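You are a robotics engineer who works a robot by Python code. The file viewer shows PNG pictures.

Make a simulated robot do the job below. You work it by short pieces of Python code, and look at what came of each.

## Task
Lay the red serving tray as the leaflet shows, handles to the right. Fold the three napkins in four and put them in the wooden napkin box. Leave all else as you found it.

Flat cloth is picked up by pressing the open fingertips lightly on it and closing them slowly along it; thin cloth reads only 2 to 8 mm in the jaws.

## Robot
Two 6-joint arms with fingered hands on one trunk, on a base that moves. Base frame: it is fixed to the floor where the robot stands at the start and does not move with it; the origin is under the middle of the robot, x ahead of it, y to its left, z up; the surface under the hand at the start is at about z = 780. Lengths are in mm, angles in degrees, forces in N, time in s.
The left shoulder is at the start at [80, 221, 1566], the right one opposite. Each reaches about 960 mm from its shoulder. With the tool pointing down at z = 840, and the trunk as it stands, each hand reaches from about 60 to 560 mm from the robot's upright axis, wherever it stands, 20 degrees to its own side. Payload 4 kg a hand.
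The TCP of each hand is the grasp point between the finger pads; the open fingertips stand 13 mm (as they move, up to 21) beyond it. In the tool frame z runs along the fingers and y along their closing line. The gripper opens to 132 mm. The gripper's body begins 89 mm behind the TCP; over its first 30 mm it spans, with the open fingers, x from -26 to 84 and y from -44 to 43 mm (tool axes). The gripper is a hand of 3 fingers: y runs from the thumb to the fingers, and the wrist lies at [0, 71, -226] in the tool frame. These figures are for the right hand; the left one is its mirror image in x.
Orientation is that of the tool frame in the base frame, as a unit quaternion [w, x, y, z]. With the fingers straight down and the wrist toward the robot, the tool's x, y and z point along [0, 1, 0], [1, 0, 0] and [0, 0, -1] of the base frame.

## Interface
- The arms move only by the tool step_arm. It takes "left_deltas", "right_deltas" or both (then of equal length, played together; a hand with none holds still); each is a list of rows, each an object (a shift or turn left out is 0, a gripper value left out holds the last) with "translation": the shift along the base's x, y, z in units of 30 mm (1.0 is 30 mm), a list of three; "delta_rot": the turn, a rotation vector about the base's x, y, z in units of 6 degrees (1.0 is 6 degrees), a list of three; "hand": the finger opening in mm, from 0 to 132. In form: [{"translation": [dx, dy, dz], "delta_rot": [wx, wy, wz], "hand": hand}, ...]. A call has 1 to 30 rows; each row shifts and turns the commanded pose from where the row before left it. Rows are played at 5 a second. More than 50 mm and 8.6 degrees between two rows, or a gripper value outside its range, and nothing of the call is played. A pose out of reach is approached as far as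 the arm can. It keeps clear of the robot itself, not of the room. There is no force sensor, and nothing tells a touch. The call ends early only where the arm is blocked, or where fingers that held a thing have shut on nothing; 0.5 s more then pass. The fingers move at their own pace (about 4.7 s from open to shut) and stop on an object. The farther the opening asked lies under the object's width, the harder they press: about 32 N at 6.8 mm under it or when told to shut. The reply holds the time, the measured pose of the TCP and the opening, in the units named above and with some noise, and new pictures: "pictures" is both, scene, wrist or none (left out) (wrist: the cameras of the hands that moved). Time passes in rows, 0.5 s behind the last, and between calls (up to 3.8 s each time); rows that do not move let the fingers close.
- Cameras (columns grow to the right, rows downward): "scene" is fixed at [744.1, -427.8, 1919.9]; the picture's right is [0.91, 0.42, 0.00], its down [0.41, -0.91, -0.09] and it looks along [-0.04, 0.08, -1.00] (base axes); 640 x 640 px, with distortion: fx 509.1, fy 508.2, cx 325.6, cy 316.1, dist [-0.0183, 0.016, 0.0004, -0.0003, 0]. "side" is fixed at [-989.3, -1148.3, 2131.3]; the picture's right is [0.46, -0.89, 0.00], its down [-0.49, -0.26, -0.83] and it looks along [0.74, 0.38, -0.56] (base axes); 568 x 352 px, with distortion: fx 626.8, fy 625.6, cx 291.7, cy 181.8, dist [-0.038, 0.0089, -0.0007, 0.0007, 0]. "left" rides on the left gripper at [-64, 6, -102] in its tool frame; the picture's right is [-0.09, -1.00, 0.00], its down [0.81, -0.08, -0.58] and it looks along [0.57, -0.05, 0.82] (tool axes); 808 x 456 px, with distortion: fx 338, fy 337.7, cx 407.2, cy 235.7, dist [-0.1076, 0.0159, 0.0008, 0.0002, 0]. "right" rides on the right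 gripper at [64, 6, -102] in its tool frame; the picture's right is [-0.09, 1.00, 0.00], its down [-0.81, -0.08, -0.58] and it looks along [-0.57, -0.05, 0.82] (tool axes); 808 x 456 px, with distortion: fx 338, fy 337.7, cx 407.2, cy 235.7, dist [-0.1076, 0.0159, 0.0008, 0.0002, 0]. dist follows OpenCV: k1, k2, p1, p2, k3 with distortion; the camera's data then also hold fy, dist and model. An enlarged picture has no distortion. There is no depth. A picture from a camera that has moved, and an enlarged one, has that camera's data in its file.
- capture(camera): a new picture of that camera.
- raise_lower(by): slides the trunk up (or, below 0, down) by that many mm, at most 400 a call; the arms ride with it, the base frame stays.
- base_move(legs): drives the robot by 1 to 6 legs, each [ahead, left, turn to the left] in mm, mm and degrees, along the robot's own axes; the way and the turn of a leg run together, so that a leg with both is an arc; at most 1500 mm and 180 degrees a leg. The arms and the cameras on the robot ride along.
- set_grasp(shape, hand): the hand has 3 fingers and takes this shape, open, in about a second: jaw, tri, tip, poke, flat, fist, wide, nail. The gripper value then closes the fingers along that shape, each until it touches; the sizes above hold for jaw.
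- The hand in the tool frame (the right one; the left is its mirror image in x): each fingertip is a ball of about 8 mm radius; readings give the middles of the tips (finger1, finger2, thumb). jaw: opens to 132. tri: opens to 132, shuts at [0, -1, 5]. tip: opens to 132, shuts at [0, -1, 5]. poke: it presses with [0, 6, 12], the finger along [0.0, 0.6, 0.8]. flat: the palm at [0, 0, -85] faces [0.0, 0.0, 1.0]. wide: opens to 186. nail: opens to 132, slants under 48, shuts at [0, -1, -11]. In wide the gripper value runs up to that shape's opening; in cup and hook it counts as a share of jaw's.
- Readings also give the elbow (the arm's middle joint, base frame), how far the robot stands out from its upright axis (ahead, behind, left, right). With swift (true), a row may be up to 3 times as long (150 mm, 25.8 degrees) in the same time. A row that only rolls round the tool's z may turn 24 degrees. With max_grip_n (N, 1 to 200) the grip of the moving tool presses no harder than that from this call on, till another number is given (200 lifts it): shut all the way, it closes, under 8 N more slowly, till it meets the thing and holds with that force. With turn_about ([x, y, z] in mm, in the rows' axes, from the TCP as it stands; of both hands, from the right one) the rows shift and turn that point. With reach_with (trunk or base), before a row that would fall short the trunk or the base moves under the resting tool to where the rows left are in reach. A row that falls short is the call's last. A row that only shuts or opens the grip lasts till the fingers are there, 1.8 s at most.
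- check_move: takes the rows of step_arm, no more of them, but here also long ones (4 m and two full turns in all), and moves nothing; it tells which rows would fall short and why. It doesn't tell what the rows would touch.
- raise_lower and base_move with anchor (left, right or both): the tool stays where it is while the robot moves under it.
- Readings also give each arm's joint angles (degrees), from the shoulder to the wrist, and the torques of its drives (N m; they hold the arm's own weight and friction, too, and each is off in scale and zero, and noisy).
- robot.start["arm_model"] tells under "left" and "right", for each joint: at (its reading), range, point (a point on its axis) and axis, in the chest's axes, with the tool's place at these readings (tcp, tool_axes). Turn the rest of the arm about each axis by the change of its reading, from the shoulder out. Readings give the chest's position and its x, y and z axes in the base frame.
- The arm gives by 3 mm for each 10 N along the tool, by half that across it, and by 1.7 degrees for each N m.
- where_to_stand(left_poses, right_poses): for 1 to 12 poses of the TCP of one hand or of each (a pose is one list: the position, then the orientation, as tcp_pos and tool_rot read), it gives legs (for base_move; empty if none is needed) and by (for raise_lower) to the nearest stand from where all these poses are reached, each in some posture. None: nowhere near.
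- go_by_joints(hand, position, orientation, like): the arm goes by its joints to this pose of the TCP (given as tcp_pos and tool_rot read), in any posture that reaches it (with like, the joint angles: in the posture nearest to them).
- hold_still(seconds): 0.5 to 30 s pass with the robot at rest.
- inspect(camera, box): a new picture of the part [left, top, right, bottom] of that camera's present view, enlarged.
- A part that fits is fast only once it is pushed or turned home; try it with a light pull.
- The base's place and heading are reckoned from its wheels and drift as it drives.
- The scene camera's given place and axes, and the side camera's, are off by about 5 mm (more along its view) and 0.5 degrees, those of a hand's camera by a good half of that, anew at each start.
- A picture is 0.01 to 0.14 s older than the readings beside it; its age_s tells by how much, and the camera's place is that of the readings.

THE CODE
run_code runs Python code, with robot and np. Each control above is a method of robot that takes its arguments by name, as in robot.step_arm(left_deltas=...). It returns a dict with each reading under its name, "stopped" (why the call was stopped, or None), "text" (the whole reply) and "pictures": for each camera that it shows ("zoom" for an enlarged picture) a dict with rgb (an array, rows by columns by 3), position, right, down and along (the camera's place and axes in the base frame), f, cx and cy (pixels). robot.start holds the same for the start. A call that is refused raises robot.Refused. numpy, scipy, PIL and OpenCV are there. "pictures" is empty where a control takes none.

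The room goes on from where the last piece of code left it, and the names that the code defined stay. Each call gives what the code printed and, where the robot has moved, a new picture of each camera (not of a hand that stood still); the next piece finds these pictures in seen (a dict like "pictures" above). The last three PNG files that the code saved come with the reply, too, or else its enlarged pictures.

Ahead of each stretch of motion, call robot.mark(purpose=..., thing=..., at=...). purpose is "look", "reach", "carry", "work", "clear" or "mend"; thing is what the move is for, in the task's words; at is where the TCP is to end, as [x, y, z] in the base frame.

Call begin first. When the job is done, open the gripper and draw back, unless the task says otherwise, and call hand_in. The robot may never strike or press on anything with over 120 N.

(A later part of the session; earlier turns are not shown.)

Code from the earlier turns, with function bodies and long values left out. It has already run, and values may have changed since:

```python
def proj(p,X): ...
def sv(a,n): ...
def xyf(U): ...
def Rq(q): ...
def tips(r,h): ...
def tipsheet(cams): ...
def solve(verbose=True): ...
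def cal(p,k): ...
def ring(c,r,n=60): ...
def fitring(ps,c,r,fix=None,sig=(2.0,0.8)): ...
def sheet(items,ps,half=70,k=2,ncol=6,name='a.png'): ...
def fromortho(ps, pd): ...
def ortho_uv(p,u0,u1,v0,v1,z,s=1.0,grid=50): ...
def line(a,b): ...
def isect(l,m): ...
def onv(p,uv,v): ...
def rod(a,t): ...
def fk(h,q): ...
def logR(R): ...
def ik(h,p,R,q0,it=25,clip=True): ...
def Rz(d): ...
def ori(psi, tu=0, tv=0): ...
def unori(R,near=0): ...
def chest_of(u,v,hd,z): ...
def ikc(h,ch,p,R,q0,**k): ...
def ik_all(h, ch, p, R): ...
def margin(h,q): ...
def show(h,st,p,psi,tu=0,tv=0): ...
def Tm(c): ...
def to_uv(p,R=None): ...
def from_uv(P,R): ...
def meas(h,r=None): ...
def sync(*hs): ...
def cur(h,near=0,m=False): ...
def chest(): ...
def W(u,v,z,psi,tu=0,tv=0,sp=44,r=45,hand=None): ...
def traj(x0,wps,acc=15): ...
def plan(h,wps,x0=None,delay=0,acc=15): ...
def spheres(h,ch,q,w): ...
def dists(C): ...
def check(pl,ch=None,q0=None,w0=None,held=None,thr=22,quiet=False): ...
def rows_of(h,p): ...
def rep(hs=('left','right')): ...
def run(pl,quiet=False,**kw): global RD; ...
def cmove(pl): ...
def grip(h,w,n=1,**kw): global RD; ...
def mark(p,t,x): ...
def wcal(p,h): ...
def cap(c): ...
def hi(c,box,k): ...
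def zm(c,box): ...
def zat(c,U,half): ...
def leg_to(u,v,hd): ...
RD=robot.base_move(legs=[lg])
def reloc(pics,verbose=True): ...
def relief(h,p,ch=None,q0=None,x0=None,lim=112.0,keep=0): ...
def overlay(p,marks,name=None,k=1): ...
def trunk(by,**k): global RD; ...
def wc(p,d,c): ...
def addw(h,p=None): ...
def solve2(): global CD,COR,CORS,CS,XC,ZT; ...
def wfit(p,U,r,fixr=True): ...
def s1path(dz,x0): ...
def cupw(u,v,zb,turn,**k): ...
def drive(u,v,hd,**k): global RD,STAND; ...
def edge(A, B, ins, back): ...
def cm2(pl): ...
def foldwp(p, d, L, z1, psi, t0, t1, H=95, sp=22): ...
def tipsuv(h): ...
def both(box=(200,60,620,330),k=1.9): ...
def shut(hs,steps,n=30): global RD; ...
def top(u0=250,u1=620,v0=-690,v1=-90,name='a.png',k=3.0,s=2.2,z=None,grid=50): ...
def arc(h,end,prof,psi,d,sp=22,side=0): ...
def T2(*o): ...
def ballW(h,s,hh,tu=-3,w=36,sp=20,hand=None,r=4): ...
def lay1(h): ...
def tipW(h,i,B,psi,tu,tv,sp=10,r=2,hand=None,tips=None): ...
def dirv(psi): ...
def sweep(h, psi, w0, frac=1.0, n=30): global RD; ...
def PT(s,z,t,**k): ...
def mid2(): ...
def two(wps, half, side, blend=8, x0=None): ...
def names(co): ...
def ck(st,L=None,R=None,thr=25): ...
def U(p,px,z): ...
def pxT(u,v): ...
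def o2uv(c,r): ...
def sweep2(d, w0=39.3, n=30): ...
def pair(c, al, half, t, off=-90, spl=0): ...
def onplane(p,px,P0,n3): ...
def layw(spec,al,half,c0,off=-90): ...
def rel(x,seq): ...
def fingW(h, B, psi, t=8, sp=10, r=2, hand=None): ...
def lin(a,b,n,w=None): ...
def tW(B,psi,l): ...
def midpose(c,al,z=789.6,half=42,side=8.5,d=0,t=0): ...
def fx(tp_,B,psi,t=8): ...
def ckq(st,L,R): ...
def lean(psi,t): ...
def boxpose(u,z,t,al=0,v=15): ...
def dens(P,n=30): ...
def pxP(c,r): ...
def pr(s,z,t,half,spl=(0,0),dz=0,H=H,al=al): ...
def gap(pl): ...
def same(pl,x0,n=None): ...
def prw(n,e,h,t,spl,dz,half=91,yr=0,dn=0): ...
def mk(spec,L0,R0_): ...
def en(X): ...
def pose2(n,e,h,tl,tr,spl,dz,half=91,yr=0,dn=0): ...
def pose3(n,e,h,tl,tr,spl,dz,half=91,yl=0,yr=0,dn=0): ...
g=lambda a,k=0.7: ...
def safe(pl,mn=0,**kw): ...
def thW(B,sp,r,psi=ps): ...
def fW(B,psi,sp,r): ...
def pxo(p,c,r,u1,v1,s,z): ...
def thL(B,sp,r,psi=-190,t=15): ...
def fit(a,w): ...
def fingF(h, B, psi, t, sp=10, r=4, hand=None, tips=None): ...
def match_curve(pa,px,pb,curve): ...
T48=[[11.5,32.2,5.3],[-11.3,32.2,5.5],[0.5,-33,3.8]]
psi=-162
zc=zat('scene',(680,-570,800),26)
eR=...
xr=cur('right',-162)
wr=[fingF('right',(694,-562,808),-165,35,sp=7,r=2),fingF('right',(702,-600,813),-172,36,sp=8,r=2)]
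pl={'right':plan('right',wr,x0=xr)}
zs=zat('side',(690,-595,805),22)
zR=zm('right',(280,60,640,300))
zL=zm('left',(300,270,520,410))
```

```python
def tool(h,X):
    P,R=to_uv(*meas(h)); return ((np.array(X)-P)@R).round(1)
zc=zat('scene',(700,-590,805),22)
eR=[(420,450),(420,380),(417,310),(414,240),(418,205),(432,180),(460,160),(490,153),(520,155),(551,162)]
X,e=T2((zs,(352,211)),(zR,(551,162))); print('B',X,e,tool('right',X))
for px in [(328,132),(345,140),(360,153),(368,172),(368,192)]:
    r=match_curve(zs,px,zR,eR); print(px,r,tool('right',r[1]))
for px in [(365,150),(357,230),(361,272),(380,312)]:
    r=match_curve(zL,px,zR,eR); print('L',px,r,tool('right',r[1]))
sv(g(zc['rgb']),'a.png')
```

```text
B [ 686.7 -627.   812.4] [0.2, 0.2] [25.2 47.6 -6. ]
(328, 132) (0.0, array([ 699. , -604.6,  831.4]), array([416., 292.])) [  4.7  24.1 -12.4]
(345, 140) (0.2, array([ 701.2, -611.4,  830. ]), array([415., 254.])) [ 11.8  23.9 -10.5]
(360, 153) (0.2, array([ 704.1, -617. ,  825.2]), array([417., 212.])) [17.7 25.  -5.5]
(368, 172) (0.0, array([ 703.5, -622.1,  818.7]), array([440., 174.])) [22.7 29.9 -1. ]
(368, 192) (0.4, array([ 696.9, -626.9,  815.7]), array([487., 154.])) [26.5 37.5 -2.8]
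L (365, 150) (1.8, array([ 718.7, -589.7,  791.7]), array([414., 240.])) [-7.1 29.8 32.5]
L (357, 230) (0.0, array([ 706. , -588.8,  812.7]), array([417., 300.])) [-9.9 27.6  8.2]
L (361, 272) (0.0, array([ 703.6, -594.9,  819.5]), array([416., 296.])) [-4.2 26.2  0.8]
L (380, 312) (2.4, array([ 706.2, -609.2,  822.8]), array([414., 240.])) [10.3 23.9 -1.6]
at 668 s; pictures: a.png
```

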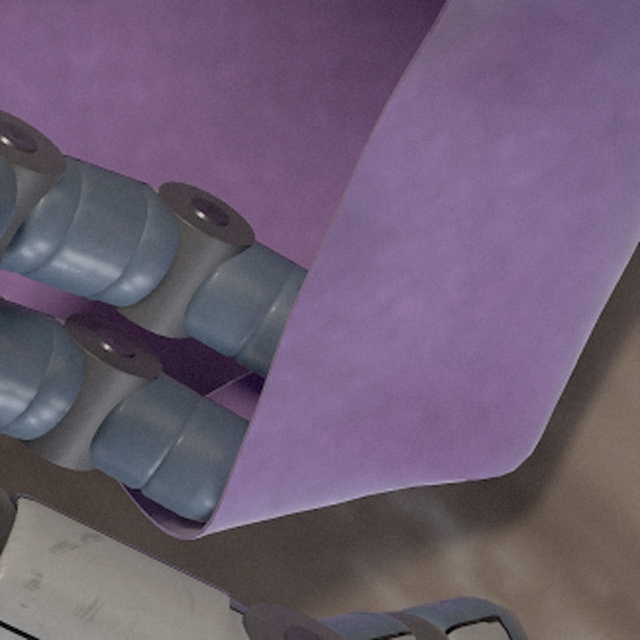

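```python
eL=[(400,10),(395,70),(378,105),(365,140),(359,190),(357,230),(360,270),(370,295),(381,315)]
for px in [(215,520),(240,440),(265,375),(305,270),(350,175),(400,80)]:
    r=match_curve(zc,px,zR,eR); r2=match_curve(zc,px,zL,eL); print(px,r[:2],tool('right',r[1]),r2[:2],tool('right',r2[1]))
X,e=T2((zc,(520,468)),(zR,(361,230))); print('apex',X,e,tool('right',X))
print(RD['right_fingertips'])
```

```text
(215, 520) (1.0, array([ 707.7, -617.6,  813.6])) [18.9 29.   6. ] (0.2, array([ 709. , -615.1,  820.8])) [16.6 23.5  1.1]
(240, 440) (0.0, array([ 703.9, -604. ,  822.1])) [ 4.9 25.5 -2. ] (0.0, array([ 704.5, -601.8,  827.8])) [ 2.8 21.4 -6. ]
(265, 375) (0.0, array([ 700.6, -593.9,  824.6])) [-5.6 25.5 -5. ] (0.0, array([ 701.3, -591.6,  830.8])) [-7.8 21.1 -9.4]
(305, 270) (0.2, array([ 695.1, -577.8,  828.5])) [-22.3  25.8 -10. ] (0.0, array([ 696. , -575.2,  835.7])) [-24.8  20.6 -15.1]
(350, 175) (1.0, array([ 691.4, -563.2,  830.3])) [-37.3  26.  -12.4] (0.0, array([ 692. , -560.4,  838.1])) [-40.   20.7 -18.1]
(400, 80) (8.6, array([ 690.2, -552.1,  822.2])) [-48.5  30.5  -5.5] (0.0, array([ 688.6, -544.3,  842.6])) [-56.5  18.9 -22.3]
apex [ 733.7 -589.2  793.4] [1.4, 1.4] [-5.5 16.8 39.9]
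[[12.3, 32.2, 4.8], [-12.6, 31.9, 6.0], [-0.3, -32.7, 3.7]]
at 668 s; pictures: none, as the robot has not moved
```

```python
xr=cur('right',-172); Rm=ori(*xr[3:]); p=[]
for k,w in enumerate([42,37,32,27]):
    f=(k+1)/4; p.append((np.r_[xr[:3]+Rm@np.array([10*f,(47-w)/2,7.5*f]),xr[3:]],float(w)))
pl={'right':p}; safe(pl,25)
mark('reach','purple napkin',p[-1][0][:3]); run(pl)
zs=zat('side',(695,-605,805),18); zR=zm('right',(310,90,590,280)); zc=zat('scene',(700,-600,805),20); zL=zm('left',(300,270,520,410))
sv(g(zs['rgb'],0.7),'a.png'); sv(np.vstack([g(zR['rgb'],0.7),g(zL['rgb'],0.6)]),'b.png'); sv(g(zc['rgb'],0.7),'c.png'); print(tipsuv('right').round(1))
```

```text
right rows 4 ik err 0.0 margin 50 @3 [3, -1, 72, 114, -12, 63] max step 4 end [3, -1, 72, 114, -12, 63]
  near: {'r:table': (17, 'tip', 3)} arms (56, 'wrist', 'wrist', 0)
right [ 722.3 -606.9  823.7 -171.8   35.5    5.2] off [-0.   0.5 -0.6  0.2 -0.1  0.2] w 27.3 q [3, -2, 72, 113, -12, 64]
t 669.1 chest z 1489.1 stopped None
[[ 710.8 -620.8  808.8]
 [ 707.6 -596.8  807.8]
 [ 740.1 -603.9  833.4]]
at 669 s; pictures: scene, right, side, a.png, b.png, c.png
```

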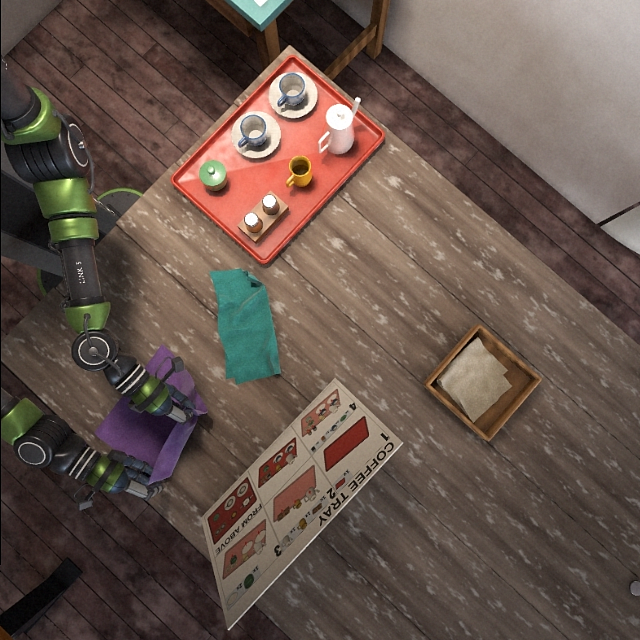

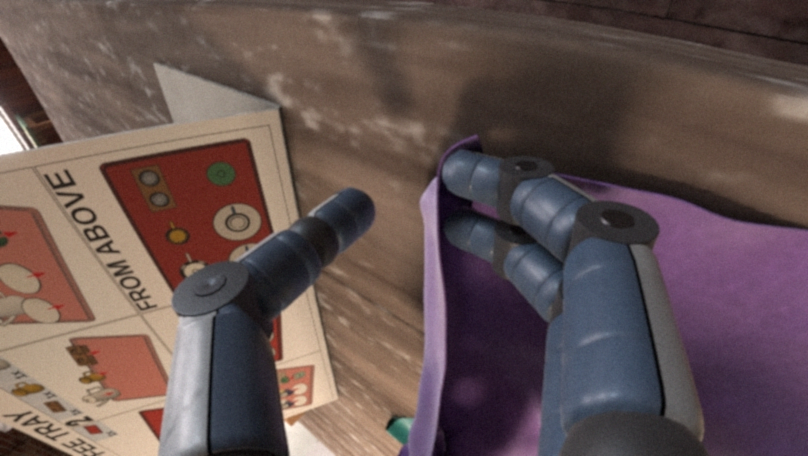

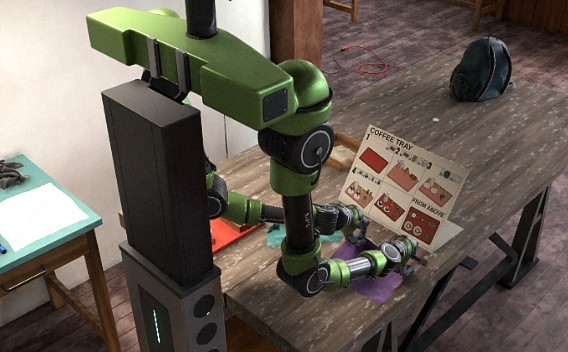

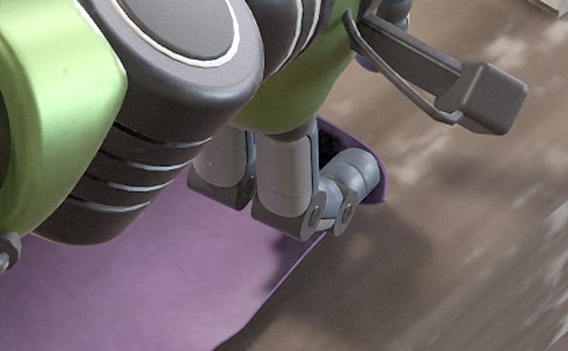

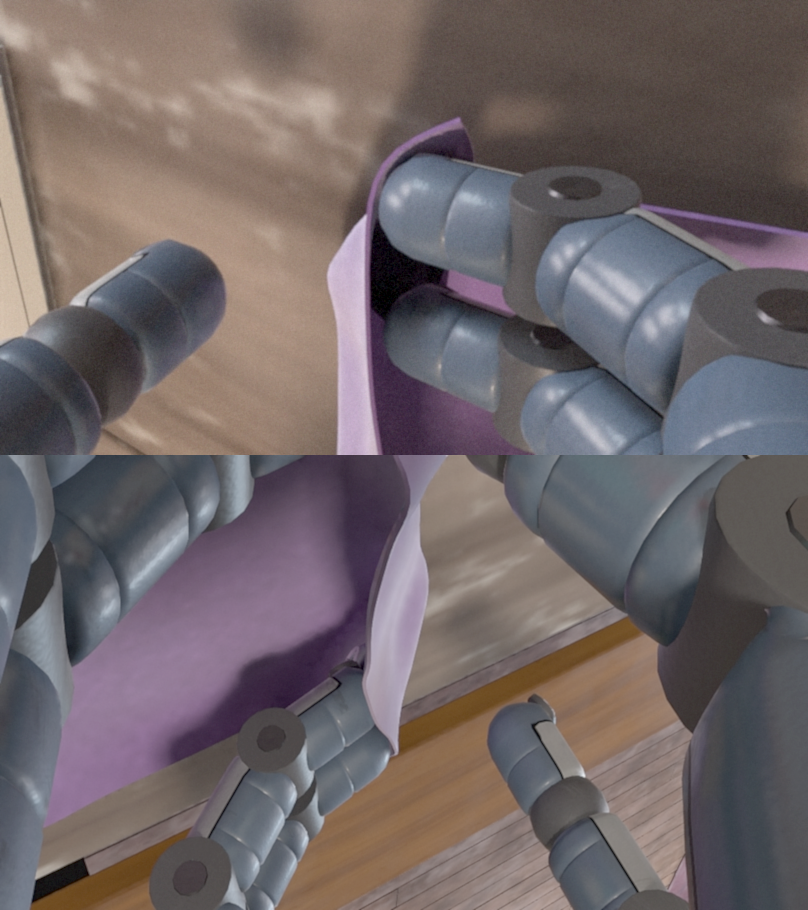

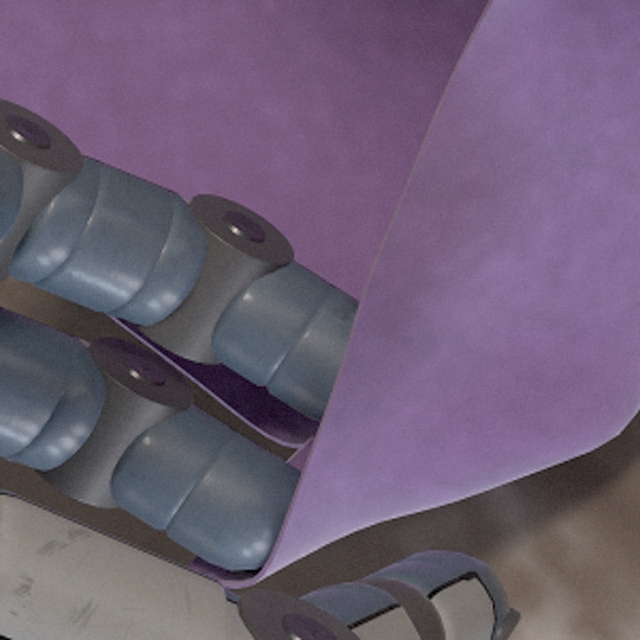

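```python
eR=[(380,450),(370,380),(367,300),(367,220),(372,185),(385,160),(410,143),(435,130),(459,119)]
eL=[(403,10),(408,55),(385,100),(372,140),(366,190),(364,230),(370,262),(384,287),(394,298)]
X,e=T2((zs,(387,200)),(zR,(459,119))); print('B',X,e,tool('right',X))
for px in [(275,550),(300,480),(325,410),(360,300),(400,200)]:
    r=match_curve(zc,px,zR,eR); r2=match_curve(zc,px,zL,eL); print(px,r[:2],tool('right',r[1]),r2[:2],tool('right',r2[1]))
for px in [(322,117),(345,130),(368,145),(381,160),(385,180)]:
    r=match_curve(zs,px,zR,eR); print('s',px,r[:2],tool('right',r[1]))
print(RD['right_fingertips'])
for nm,p_ in (('zc',zc),('zL',zL),('zs',zs),('zR',zR)): print(nm,proj(p_,xyf(tipsuv('right'))).round())
```

```text
B [ 702.4 -638.2  813.4] [0.4, 0.4] [28.2 25.6 -5.9]
(275, 550) (0.0, array([ 715.6, -622.4,  811.7])) [14.4 14.2  4.5] (0.2, array([ 716.2, -620.8,  815.6])) [12.9 11.2  1.8]
(300, 480) (0.0, array([ 712.4, -611.7,  816.6])) [ 3.4 12.7 -0.4] (0.0, array([ 712.4, -611.7,  816.5])) [ 3.4 12.7 -0.3]
(325, 410) (0.0, array([ 708.9, -601.3,  820.3])) [-7.4 12.1 -4.5] (0.0, array([ 708.8, -601.5,  819.7])) [-7.2 12.5 -4.1]
(360, 300) (0.0, array([ 703. , -586.2,  824.5])) [-23.2  12.6 -10.1] (0.0, array([ 703.2, -585.5,  826.4])) [-23.9  11.3 -11.4]
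(400, 200) (7.8, array([ 701. , -576.1,  819.7])) [-33.5  15.9  -6.5] (0.2, array([ 698.7, -571. ,  830.4])) [-38.9  10.9 -16. ]
s (322, 117) (0.2, array([ 702.7, -610.8,  831.3])) [  1.1  11.7 -17.9]
s (345, 130) (0.0, array([ 705.6, -618.2,  828.4])) [  8.8  11.9 -14.5]
s (368, 145) (0.0, array([ 708.6, -625.4,  824.6])) [ 16.4  12.6 -10.3]
s (381, 160) (0.0, array([ 710. , -630. ,  820.1])) [21.1 14.6 -6.2]
s (385, 180) (0.0, array([ 707.4, -634.1,  815.8])) [24.8 19.7 -4.6]
[[12.2, 19.5, 4.2], [-12.0, 19.9, 5.2], [-0.4, -20.3, 2.7]]
zc [[265. 512.]
 [371. 359.]
 [450. 605.]]
zL [[363. 286.]
 [352. 232.]
 [517. 275.]]
zs [[355. 172.]
 [288. 144.]
 [373.  47.]]
zR [[406. 200.]
 [410. 326.]
 [167. 295.]]
at 669 s; pictures: none, as the robot has not moved
```

```python
xr=cur('right',-172); F=tipsuv('right')[:2].mean(0); print(F)
p=plan('right',[fingF('right',(F[0]-1,F[1]+1,F[2]-3.5),-172,7,sp=8,r=6)],x0=xr)
x1=p[-1][0]; Rm=ori(*x1[3:])
for w in [23,19,15]: p.append((np.r_[x1[:3]+Rm@np.array([0,(27-w)/2,0]),x1[3:]],float(w)))
for y in [8,10.5,12]: p.append((np.r_[x1[:3]+Rm@np.array([0,y,0]),x1[3:]],0.0))
pl={'right':p}; safe(pl,25); cm2(pl)
mark('reach','purple napkin',p[-1][0][:3]); run(pl,max_grip_n=30); shut(['right'],[0])
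zs=zat('side',(705,-605,805),18); zR=zm('right',(290,90,570,280)); zc=zat('scene',(705,-600,805),20); zL=zm('left',(300,270,520,410))
sv(g(zs['rgb'],0.7),'a.png'); sv(np.vstack([g(zR['rgb'],0.7),g(zL['rgb'],0.6)]),'b.png'); sv(g(zc['rgb'],0.7),'c.png'); print(tipsuv('right').round(1))
```

```text
[ 709.2 -608.8  808.3]
right rows 27 ik err 0.0 margin 8 @20 [1, 11, 68, 12, -33, 164] max step 11 end [1, 9, 70, 12, -33, 164]
  near: {'r:table': (14, 'tip', 20)} arms (62, 'wrist', 'wrist', 5)
every row is in reach
right fingertips at the last pose, as now bent (base frame): [[492.0, -798.0, 802.0], [495.0, -774.0, 802.0], [536.0, -792.0, 809.0]]
right [ 716.5 -606.9  809.7 -172.     6.9    1. ] off [ 1.2 -0.2 -0.7  0.  -0.   0. ] w 0.0 q [1, 9, 71, 12, -34, 164]
t 675.1 chest z 1489.1 stopped None
[(0.0, [[12.2, 1.7, 5.8], [-11.3, 2.8, 5.7], [-0.4, -5.4, 4.1]])] None
right [ 716.4 -607.   809.7 -172.     6.9    1. ] off [ 1.1 -0.2 -0.7  0.  -0.   0. ] w 0.0 q [1, 9, 71, 12, -34, 164]
t 675.6 chest z 1489.1 stopped None
[[ 717.1 -619.2  803.7]
 [ 712.7 -596.1  803.7]
 [ 722.1 -605.8  806.3]]
at 676 s; pictures: scene, right, side, a.png, b.png, c.png
```

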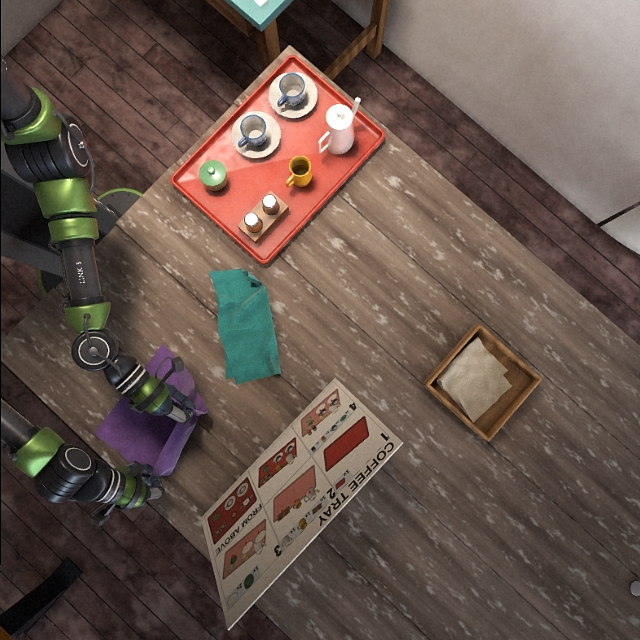

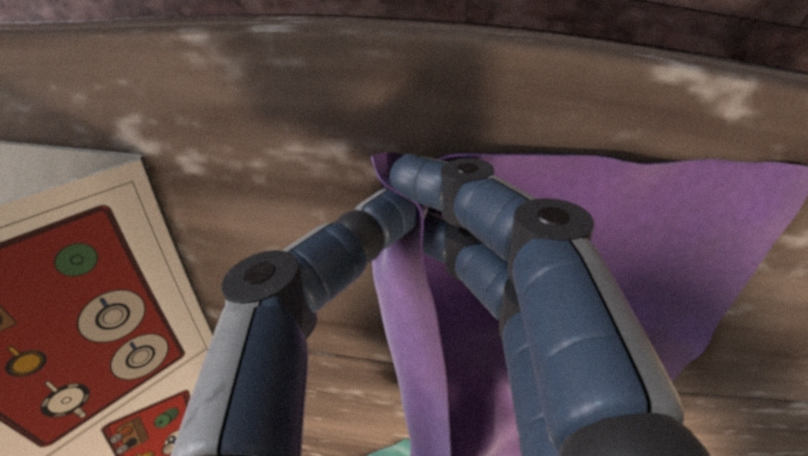

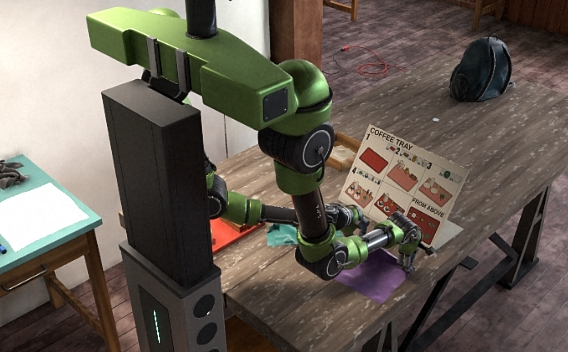

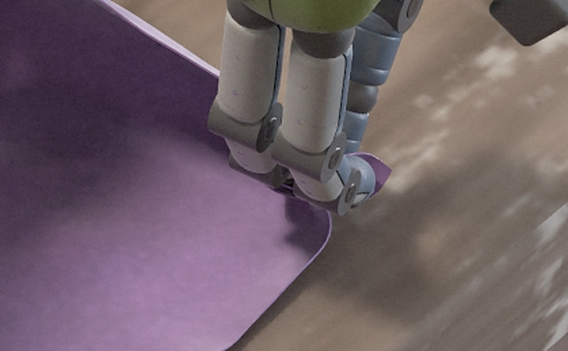

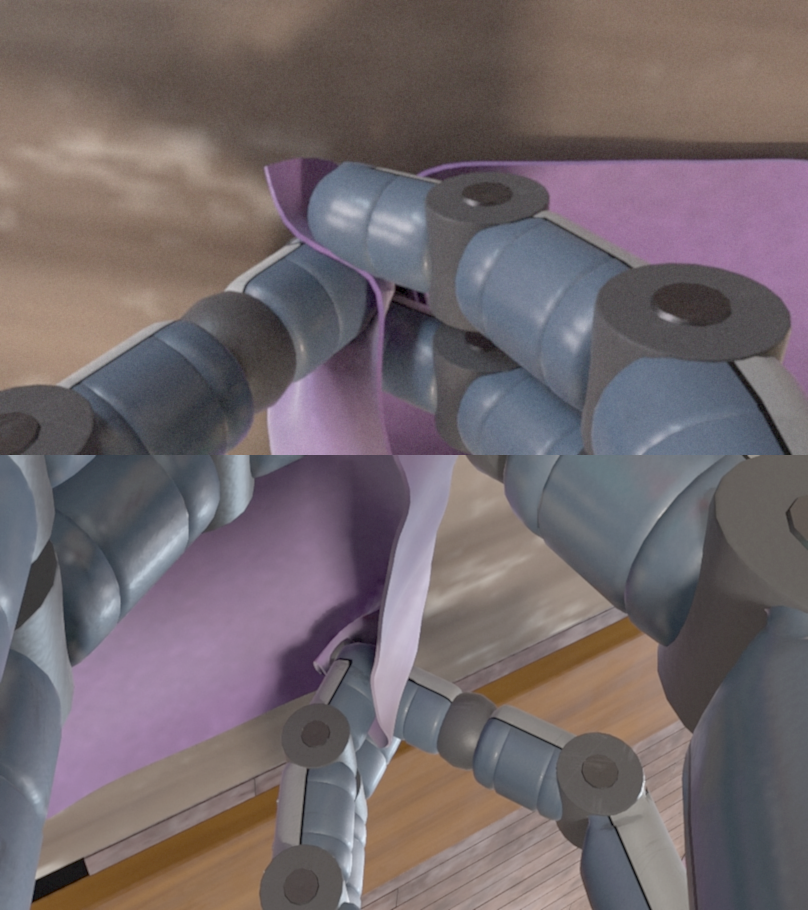

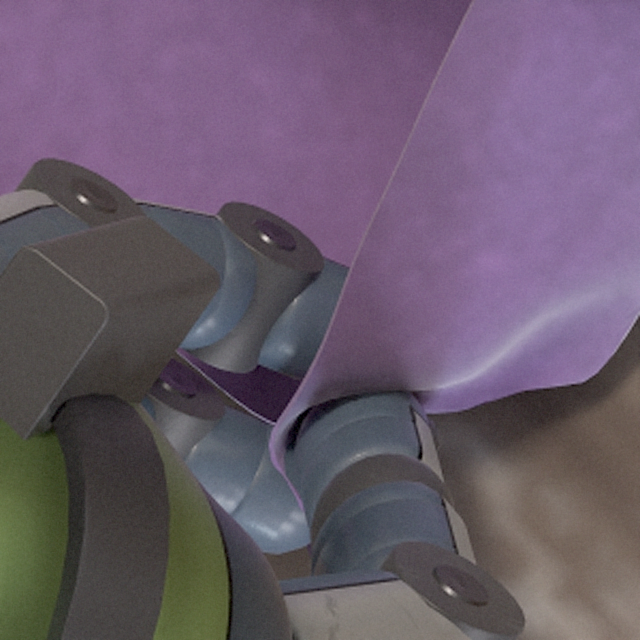

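```python
print(np.linalg.norm(cur('left')[:3]-cur('right')[:3]))
print(chest())
for al,b in ((-50,(598,-516)),(-55,(590,-510)),(-45,(590,-510))):
    n_=dirv(al+90); b=np.array(b,float)
    print('al',al)
    for s,z,t in ((10,1030,0),(145,884,0),(145,884,-15),(70,860,-20),(15,805,-25),(15,805,-33)):
        L,R=pair(np.r_[b+n_*s,z],al,85,t)
        print(' ',s,z,t,ckq((116.7,-394,0,1489),L,R))
```

```text
172.63371289774122
(array([ 117.2, -394.5, 1489.1]), array([[ 1., -0.,  0.],
       [ 0.,  1., -0.],
       [-0.,  0.,  1.]]))
al -50
  10 1030 0 L[-47, 12, 105, -43, -109, -111] m6 R[1, 8, 110, 25, -87, 145] m27 {} arms (20, 'wrist', 'fore', 0)
  145 884 0 L[-30, 13, 79, -38, -79, -107] m35 R[-9, 23, 65, 24, -55, 141] m31 {} arms (26, 'wrist', 'wrist', 0)
  145 884 -15 L[-37, 11, 78, -54, -78, -97] m36 R[-5, 15, 72, 41, -46, 127] m44 {} arms (21, 'wrist', 'fore', 0)
  70 860 -20 L[-48, 10, 73, -60, -85, -85] m29 R[2, 4, 80, 53, -47, 113] m58 {} arms (6, 'wrist', 'fore', 0)
  15 805 -25 L[-58, 15, 54, -64, -88, -68] m27 R[10, -1, 74, 71, -47, 90] m57 {'l:table': (7, 'tip', 0), 'r:table': (7, 'tip', 0)} arms (-4, 'wrist', 'fore', 0)
  15 805 -33 L[-61, 19, 43, -70, -91, -61] m23 R[13, -1, 70, 85, -50, 76] m53 {'l:table': (6, 'tip', 0), 'r:table': (6, 'tip', 0)} arms (-6, 'wrist', 'fore', 0)
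al -55
  10 1030 0 L[-46, 10, 108, -41, -106, -115] m9 R[0, 6, 113, 22, -85, 150] m22 {} arms (26, 'wrist', 'wrist', 0)
  145 884 0 L[-29, 13, 79, -37, -76, -112] m39 R[-9, 21, 68, 21, -54, 147] m25 {} arms (26, 'wrist', 'wrist', 0)
  145 884 -15 L[-36, 10, 79, -54, -74, -101] m41 R[-6, 13, 75, 36, -43, 134] m38 {} arms (26, 'wrist', 'wrist', 0)
  70 860 -20 L[-48, 7, 76, -60, -80, -88] m34 R[1, 1, 84, 50, -42, 119] m53 {} arms (18, 'wrist', 'fore', 0)
  15 805 -25 L[-57, 11, 60, -66, -84, -72] m31 R[9, -4, 77, 71, -41, 93] m61 {'l:table': (7, 'tip', 0), 'r:table': (7, 'tip', 0)} arms (7, 'wrist', 'fore', 0)
  15 805 -33 L[-60, 14, 51, -72, -88, -65] m27 R[11, -5, 74, 87, -44, 77] m57 {'l:table': (6, 'tip', 0), 'r:table': (6, 'tip', 0)} arms (5, 'wrist', 'fore', 0)
al -45
  10 1030 0 L[-48, 12, 106, -44, -113, -107] m2 R[0, 8, 110, 27, -88, 142] m26 {} arms (14, 'wrist', 'fore', 0)
  145 884 0 L[-30, 10, 83, -39, -83, -104] m31 R[-11, 22, 67, 26, -57, 138] m34 {} arms (22, 'wrist', 'fore', 0)
  145 884 -15 L[-37, 9, 80, -55, -84, -94] m31 R[-7, 14, 73, 43, -48, 124] m48 {} arms (14, 'wrist', 'fore', 0)
  70 860 -20 L[-50, 9, 74, -60, -91, -82] m24 R[1, 4, 80, 55, -50, 110] m62 {} arms (-2, 'wrist', 'fore', 0)
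  15 805 -25 L[-59, 16, 52, -62, -93, -65] m22 R[9, 0, 73, 71, -51, 88] m56 {'l:table': (7, 'tip', 0), 'r:table': (7, 'tip', 0)} arms (-13, 'wrist', 'fore', 0)
  15 805 -33 L[-62, 21, 40, -67, -96, -58] m19 R[13, 0, 68, 84, -54, 76] m52 {'l:table': (6, 'tip', 0), 'r:table': (6, 'tip', 0)} arms (-14, 'wrist', 'fore', 0)
at 676 s; pictures: none, as the robot has not moved
```

```python
def pr(b,al,s,z,t,half=85,sl=8,sr=8,dl=0,dr=0):
    n=dirv(al+90); e=dirv(al); c=np.array(b,float)+n*s
    return np.r_[c-e*half,z,al-90+dl,-n*t+e*sl],np.r_[c+e*half,z,al-90+dr,-n*t-e*sr]
for al,b,k in ((-50,(598,-516),dict(sl=8,sr=8)),(-52,(598,-516),dict(sl=12,sr=6,dl=-10)),(-52,(598,-516),dict(sl=8,sr=8,dl=-10,dr=6))):
    print('al',al,k)
    for s,z,t in ((10,1030,-8),(145,884,0),(70,860,-20),(15,805,-25),(-20,810,-28)):
        L,R=pr(b,al,s,z,t,**k)
        print(' ',s,z,t,ckq((116.7,-394,0,1489),L,R))
```

```text
al -50 {'sl': 8, 'sr': 8}
  10 1030 -8 L[-51, 7, 109, -50, -102, -104] m12 R[7, 7, 109, 38, -85, 143] m28 {} arms (56, 'wrist', 'fore', 0)
  145 884 0 L[-28, 8, 85, -36, -73, -104] m41 R[-6, 26, 60, 32, -58, 139] m33 {} arms (74, 'wrist', 'fore', 0)
  70 860 -20 L[-48, 5, 79, -61, -80, -79] m34 R[5, 7, 76, 58, -53, 114] m57 {} arms (42, 'wrist', 'fore', 0)
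  15 805 -25 L[-58, 10, 60, -66, -84, -63] m30 R[13, 3, 69, 72, -54, 94] m52 {'l:table': (5, 'tip', 0), 'r:table': (5, 'tip', 0)} arms (28, 'wrist', 'fore', 0)
  -20 810 -28 L[-64, 12, 57, -67, -90, -59] m24 R[18, -1, 73, 75, -59, 90] m55 {'l:table': (10, 'tip', 0), 'r:table': (10, 'tip', 0)} arms (12, 'wrist', 'fore', 0)
al -52 {'sl': 12, 'sr': 6, 'dl': -10}
  10 1030 -8 L[-50, 2, 114, -46, -92, -110] m23 R[6, 6, 111, 35, -83, 144] m27 {} arms (76, 'wrist', 'fore', 0)
  145 884 0 L[-26, 5, 88, -31, -62, -114] m53 R[-6, 25, 62, 29, -57, 141] m31 {} arms (96, 'wrist', 'fore', 0)
  70 860 -20 L[-47, 1, 83, -62, -69, -85] m46 R[4, 6, 78, 56, -50, 115] m56 {} arms (65, 'wrist', 'fore', 0)
  15 805 -25 L[-58, 5, 66, -70, -75, -68] m40 R[12, 1, 71, 72, -51, 94] m55 {'l:table': (5, 'tip', 0), 'r:table': (6, 'tip', 0)} arms (50, 'wrist', 'fore', 0)
  -20 810 -28 L[-64, 6, 64, -72, -81, -65] m33 R[18, -3, 75, 75, -56, 89] m59 {'l:table': (10, 'tip', 0), 'r:table': (10, 'tip', 0)} arms (34, 'wrist', 'fore', 0)
al -52 {'sl': 8, 'sr': 8, 'dl': -10, 'dr': 6}
  10 1030 -8 L[-50, 5, 112, -46, -95, -113] m20 R[8, 7, 109, 40, -86, 139] m28 {} arms (73, 'wrist', 'fore', 0)
  145 884 0 L[-27, 7, 86, -32, -65, -116] m49 R[-5, 26, 59, 35, -60, 133] m39 {} arms (93, 'wrist', 'fore', 0)
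  70 860 -20 L[-47, 3, 81, -61, -72, -89] m43 R[6, 7, 76, 59, -56, 109] m59 {} arms (60, 'wrist', 'fore', 0)
  15 805 -25 L[-58, 7, 64, -69, -77, -72] m38 R[13, 3, 69, 72, -57, 89] m52 {'l:table': (6, 'tip', 0), 'r:table': (6, 'tip', 0)} arms (45, 'wrist', 'fore', 0)
  -20 810 -28 L[-64, 9, 62, -70, -83, -68] m32 R[19, -1, 73, 75, -62, 86] m53 {'l:table': (11, 'tip', 0), 'r:table': (11, 'tip', 0)} arms (30, 'wrist', 'fore', 0)
at 676 s; pictures: none, as the robot has not moved
```

```python
KP=dict(sl=8,sr=6,dl=-8,dr=3,half=85.5); AL=-52; b0=np.array([598.,-516.])
xl=cur('left',-183); xr=cur('right',-172)
def pw(c,al,z,t,**k):
    return pr(c,al,0,z,t,**{**KP,**k})
n_=dirv(AL+90)
wp=[pw((700,-524),-77,880,-18,sl=3,sr=2,dl=-10,dr=0),pw((660,-515),-63,958,-10,sl=6,sr=4),pw(b0+n_*15,AL,1010,-6)]
pl={'left':plan('left',[W(*a,sp=22,r=6) for a,_ in wp],x0=xl),'right':plan('right',[W(*b_,sp=22,r=6) for _,b_ in wp],x0=xr)}
print([len(p) for p in pl.values()])
def both_path(x0l,x0r,wp,sp=20,ease=True):
    # common parameter for both hands
    X=np.array([np.r_[x0l,x0r]]+[np.r_[a,b] for a,b in wp]); d=np.maximum(np.linalg.norm(np.diff(X[:,:3],axis=0),axis=1),np.linalg.norm(np.diff(X[:,6:9],axis=0),axis=1))
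    s=np.r_[0,np.cumsum(d)]; n=int(np.ceil(s[-1]/sp))+(2 if ease else 0)
    v=np.ones(n)
    if ease and n>4: v[0]=v[-1]=.35; v[1]=v[-2]=.75
    t=np.cumsum(v)/v.sum()*s[-1]
    from scipy.interpolate import PchipInterpolator
    Y=PchipInterpolator(s,X)(t) if len(X)>2 else np.array([X[0]+(X[1]-X[0])*k/s[-1] for k in t])
    return {'left':[(y[:6],None) for y in Y],'right':[(y[6:],None) for y in Y]}
pl=both_path(xl,xr,wp,22); print(gap(pl)); safe(pl,25); cm2(pl)
```

```text
[14, 15]
[171, 170, 170, 170, 171, 170, 170, 170, 170, 171, 171, 171, 171, 170]
left rows 14 ik err 0.0 margin 22 @13 [-48, 5, 109, -44, -93, -111] max step 7 end [-48, 5, 109, -44, -93, -111]
right rows 14 ik err 0.0 margin 10 @0 [1, 8, 73, 14, -33, 162] max step 7 end [6, 7, 106, 35, -82, 141]
  near: {} arms (58, 'wrist', 'wrist', 3)
every row is in reach
left fingertips at the last pose, as now bent (base frame): [[404.0, -574.0, 1004.0], [409.0, -597.0, 1005.0], [415.0, -583.0, 1007.0]]
right fingertips at the last pose, as now bent (base frame): [[476.0, -753.0, 1003.0], [465.0, -732.0, 1004.0], [476.0, -740.0, 1006.0]]
at 676 s; pictures: scene, side
```

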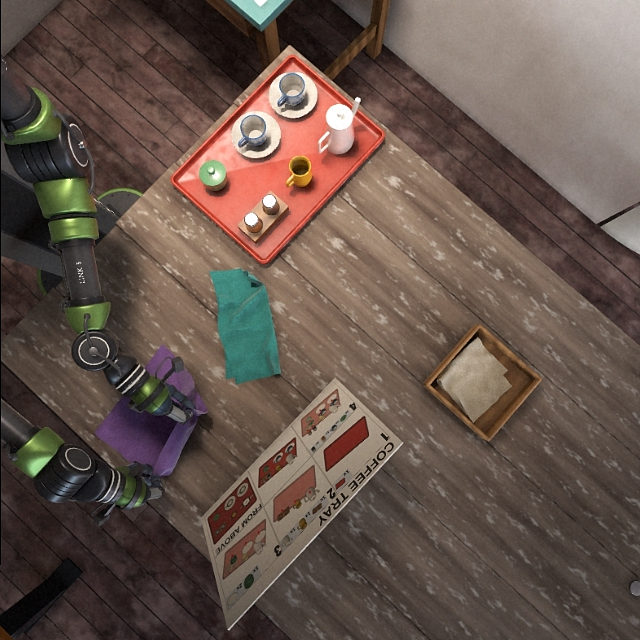

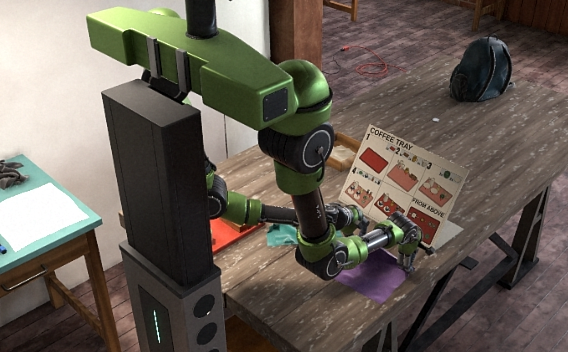

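```python
mark('work','purple napkin',(610,-507,1010))
run({h:p[:6] for h,p in pl.items()},max_grip_n=30)
zs=zat('side',(650,-530,830),70); sv(g(zs['rgb'],0.7),'a.png'); both((200,40,700,330))
```

```text
left [ 668.9 -440.5  904.2 -172.3   15.3    0.8] off [-0.  -0.7  0.4 -0.3  0.1  0.1] w 0.0 q [-39, 10, 83, -45, -57, -120]
right [ 716.3 -604.3  909.  -162.    15.     6.9] off [ 0.7 -0.2 -0.9 -0.1  0.2 -0.1] w 0.0 q [5, 2, 92, 30, -45, 146]
t 677.7 chest z 1489.1 stopped None
at 678 s; pictures: scene, right, left, side, a.png
```

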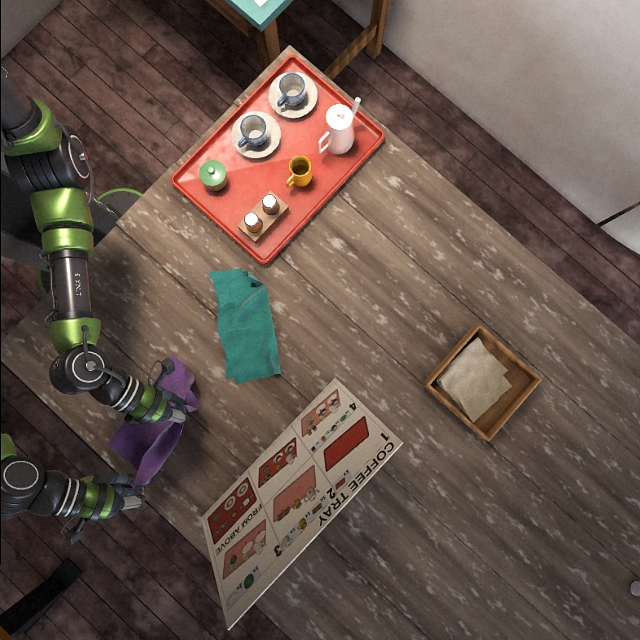

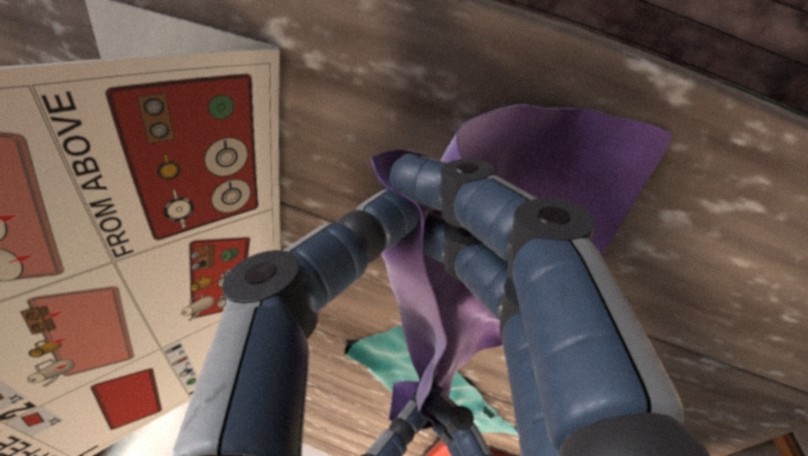

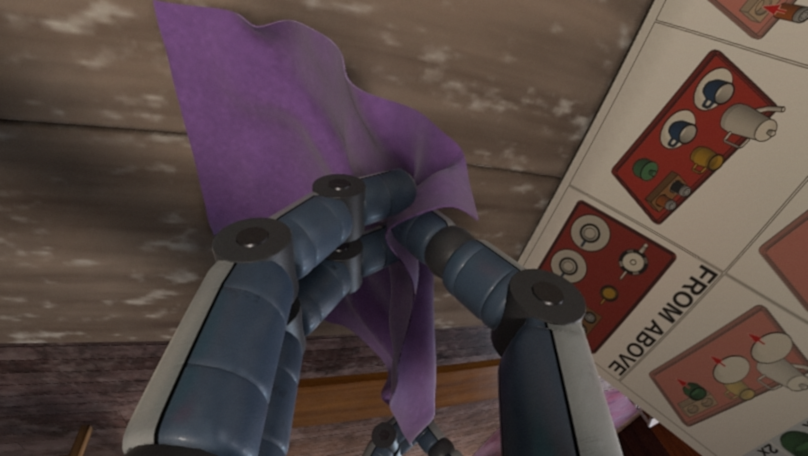

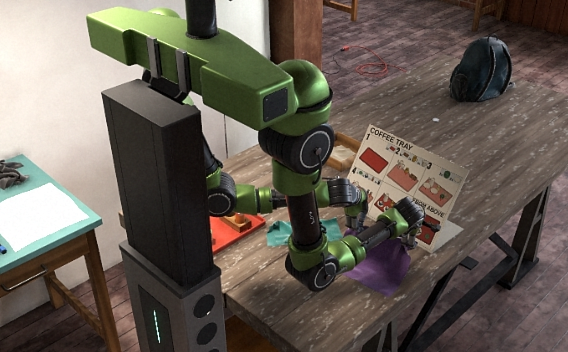

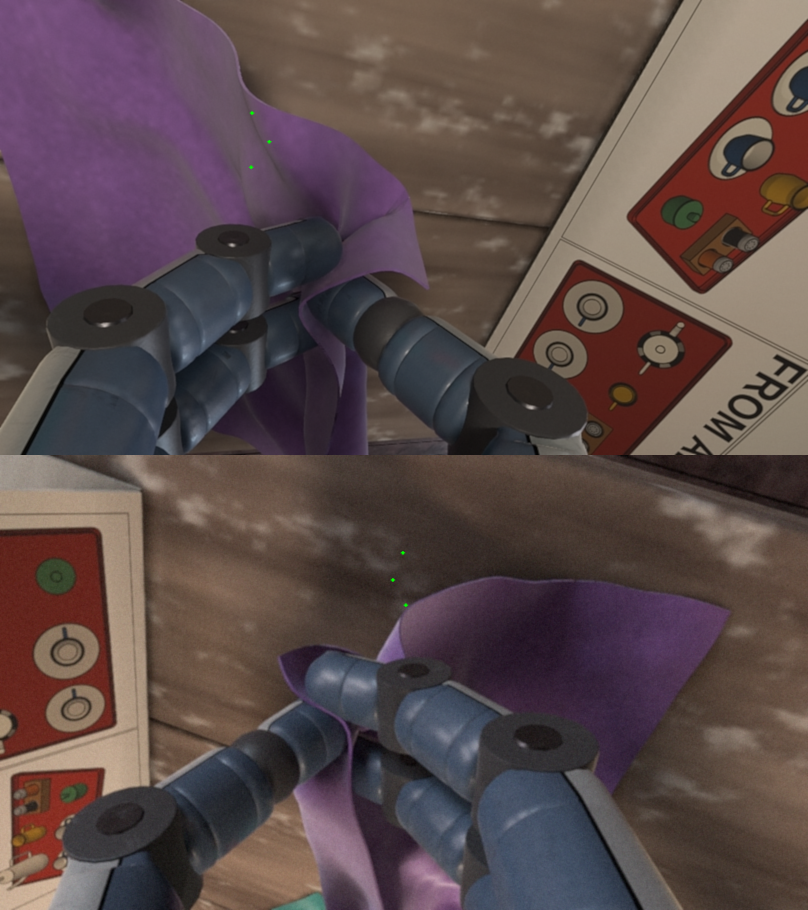

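```python
zs=zat('side',(670,-560,845),40); sv(g(zs['rgb'],0.6),'a.png'); zc=zat('scene',(660,-530,840),70); sv(g(zc['rgb'],0.7),'b.png'); zL=zm('left',(280,290,500,456)); sv(g(zL['rgb'],0.55),'c.png')
```

```text
at 678 s; pictures: a.png, b.png, c.png
```

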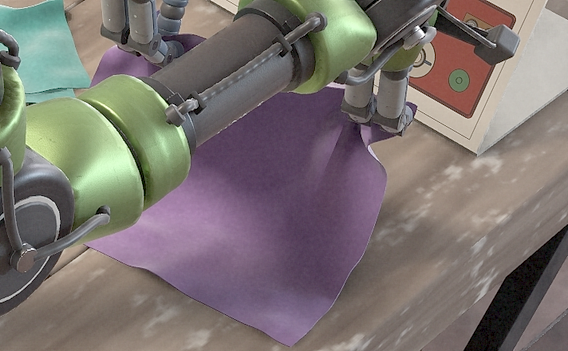

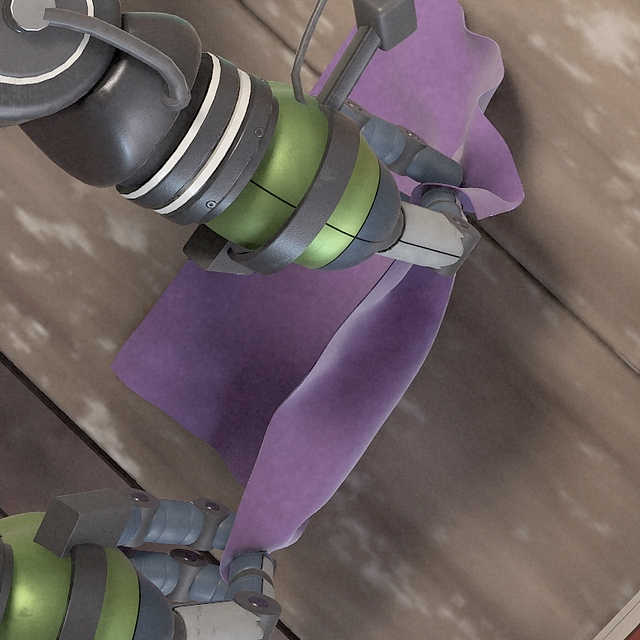

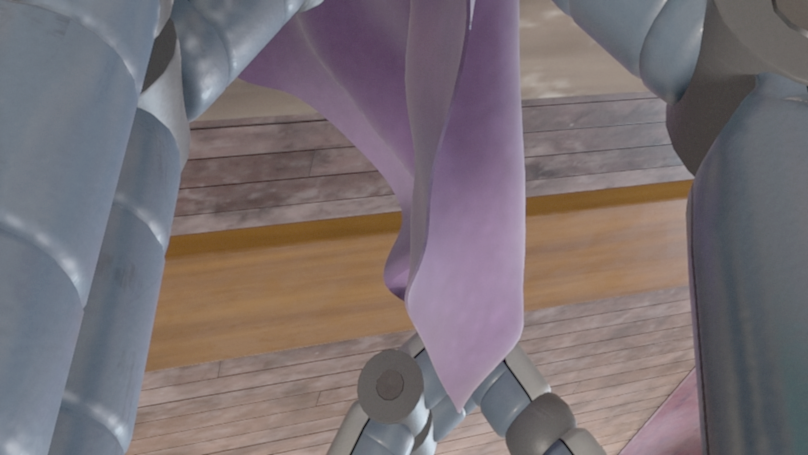

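```python
run({h:p[6:] for h,p in pl.items()},max_grip_n=30)
zs=zat('side',(610,-510,880),75); sv(g(zs['rgb'],0.6),'b.png'); zc=zat('scene',(610,-510,860),80); sv(g(zc['rgb'],0.7),'c.png'); both((150,0,650,300))
```

```text
left [ 557.5 -440.4 1010.3 -150.2    9.6   -2.2] off [ 0.3 -1.1  0.3 -0.2 -0.   0.4] w 0.0 q [-48, 4, 110, -45, -93, -111]
right [ 663.5 -573.9 1009.7 -139.1    1.2    8.4] off [ 1.1  0.3 -0.3 -0.1  0.2 -0.1] w 0.0 q [5, 7, 107, 35, -82, 141]
t 680.2 chest z 1489.1 stopped None
at 681 s; pictures: scene, right, left, side, b.png, c.png, a.png
```

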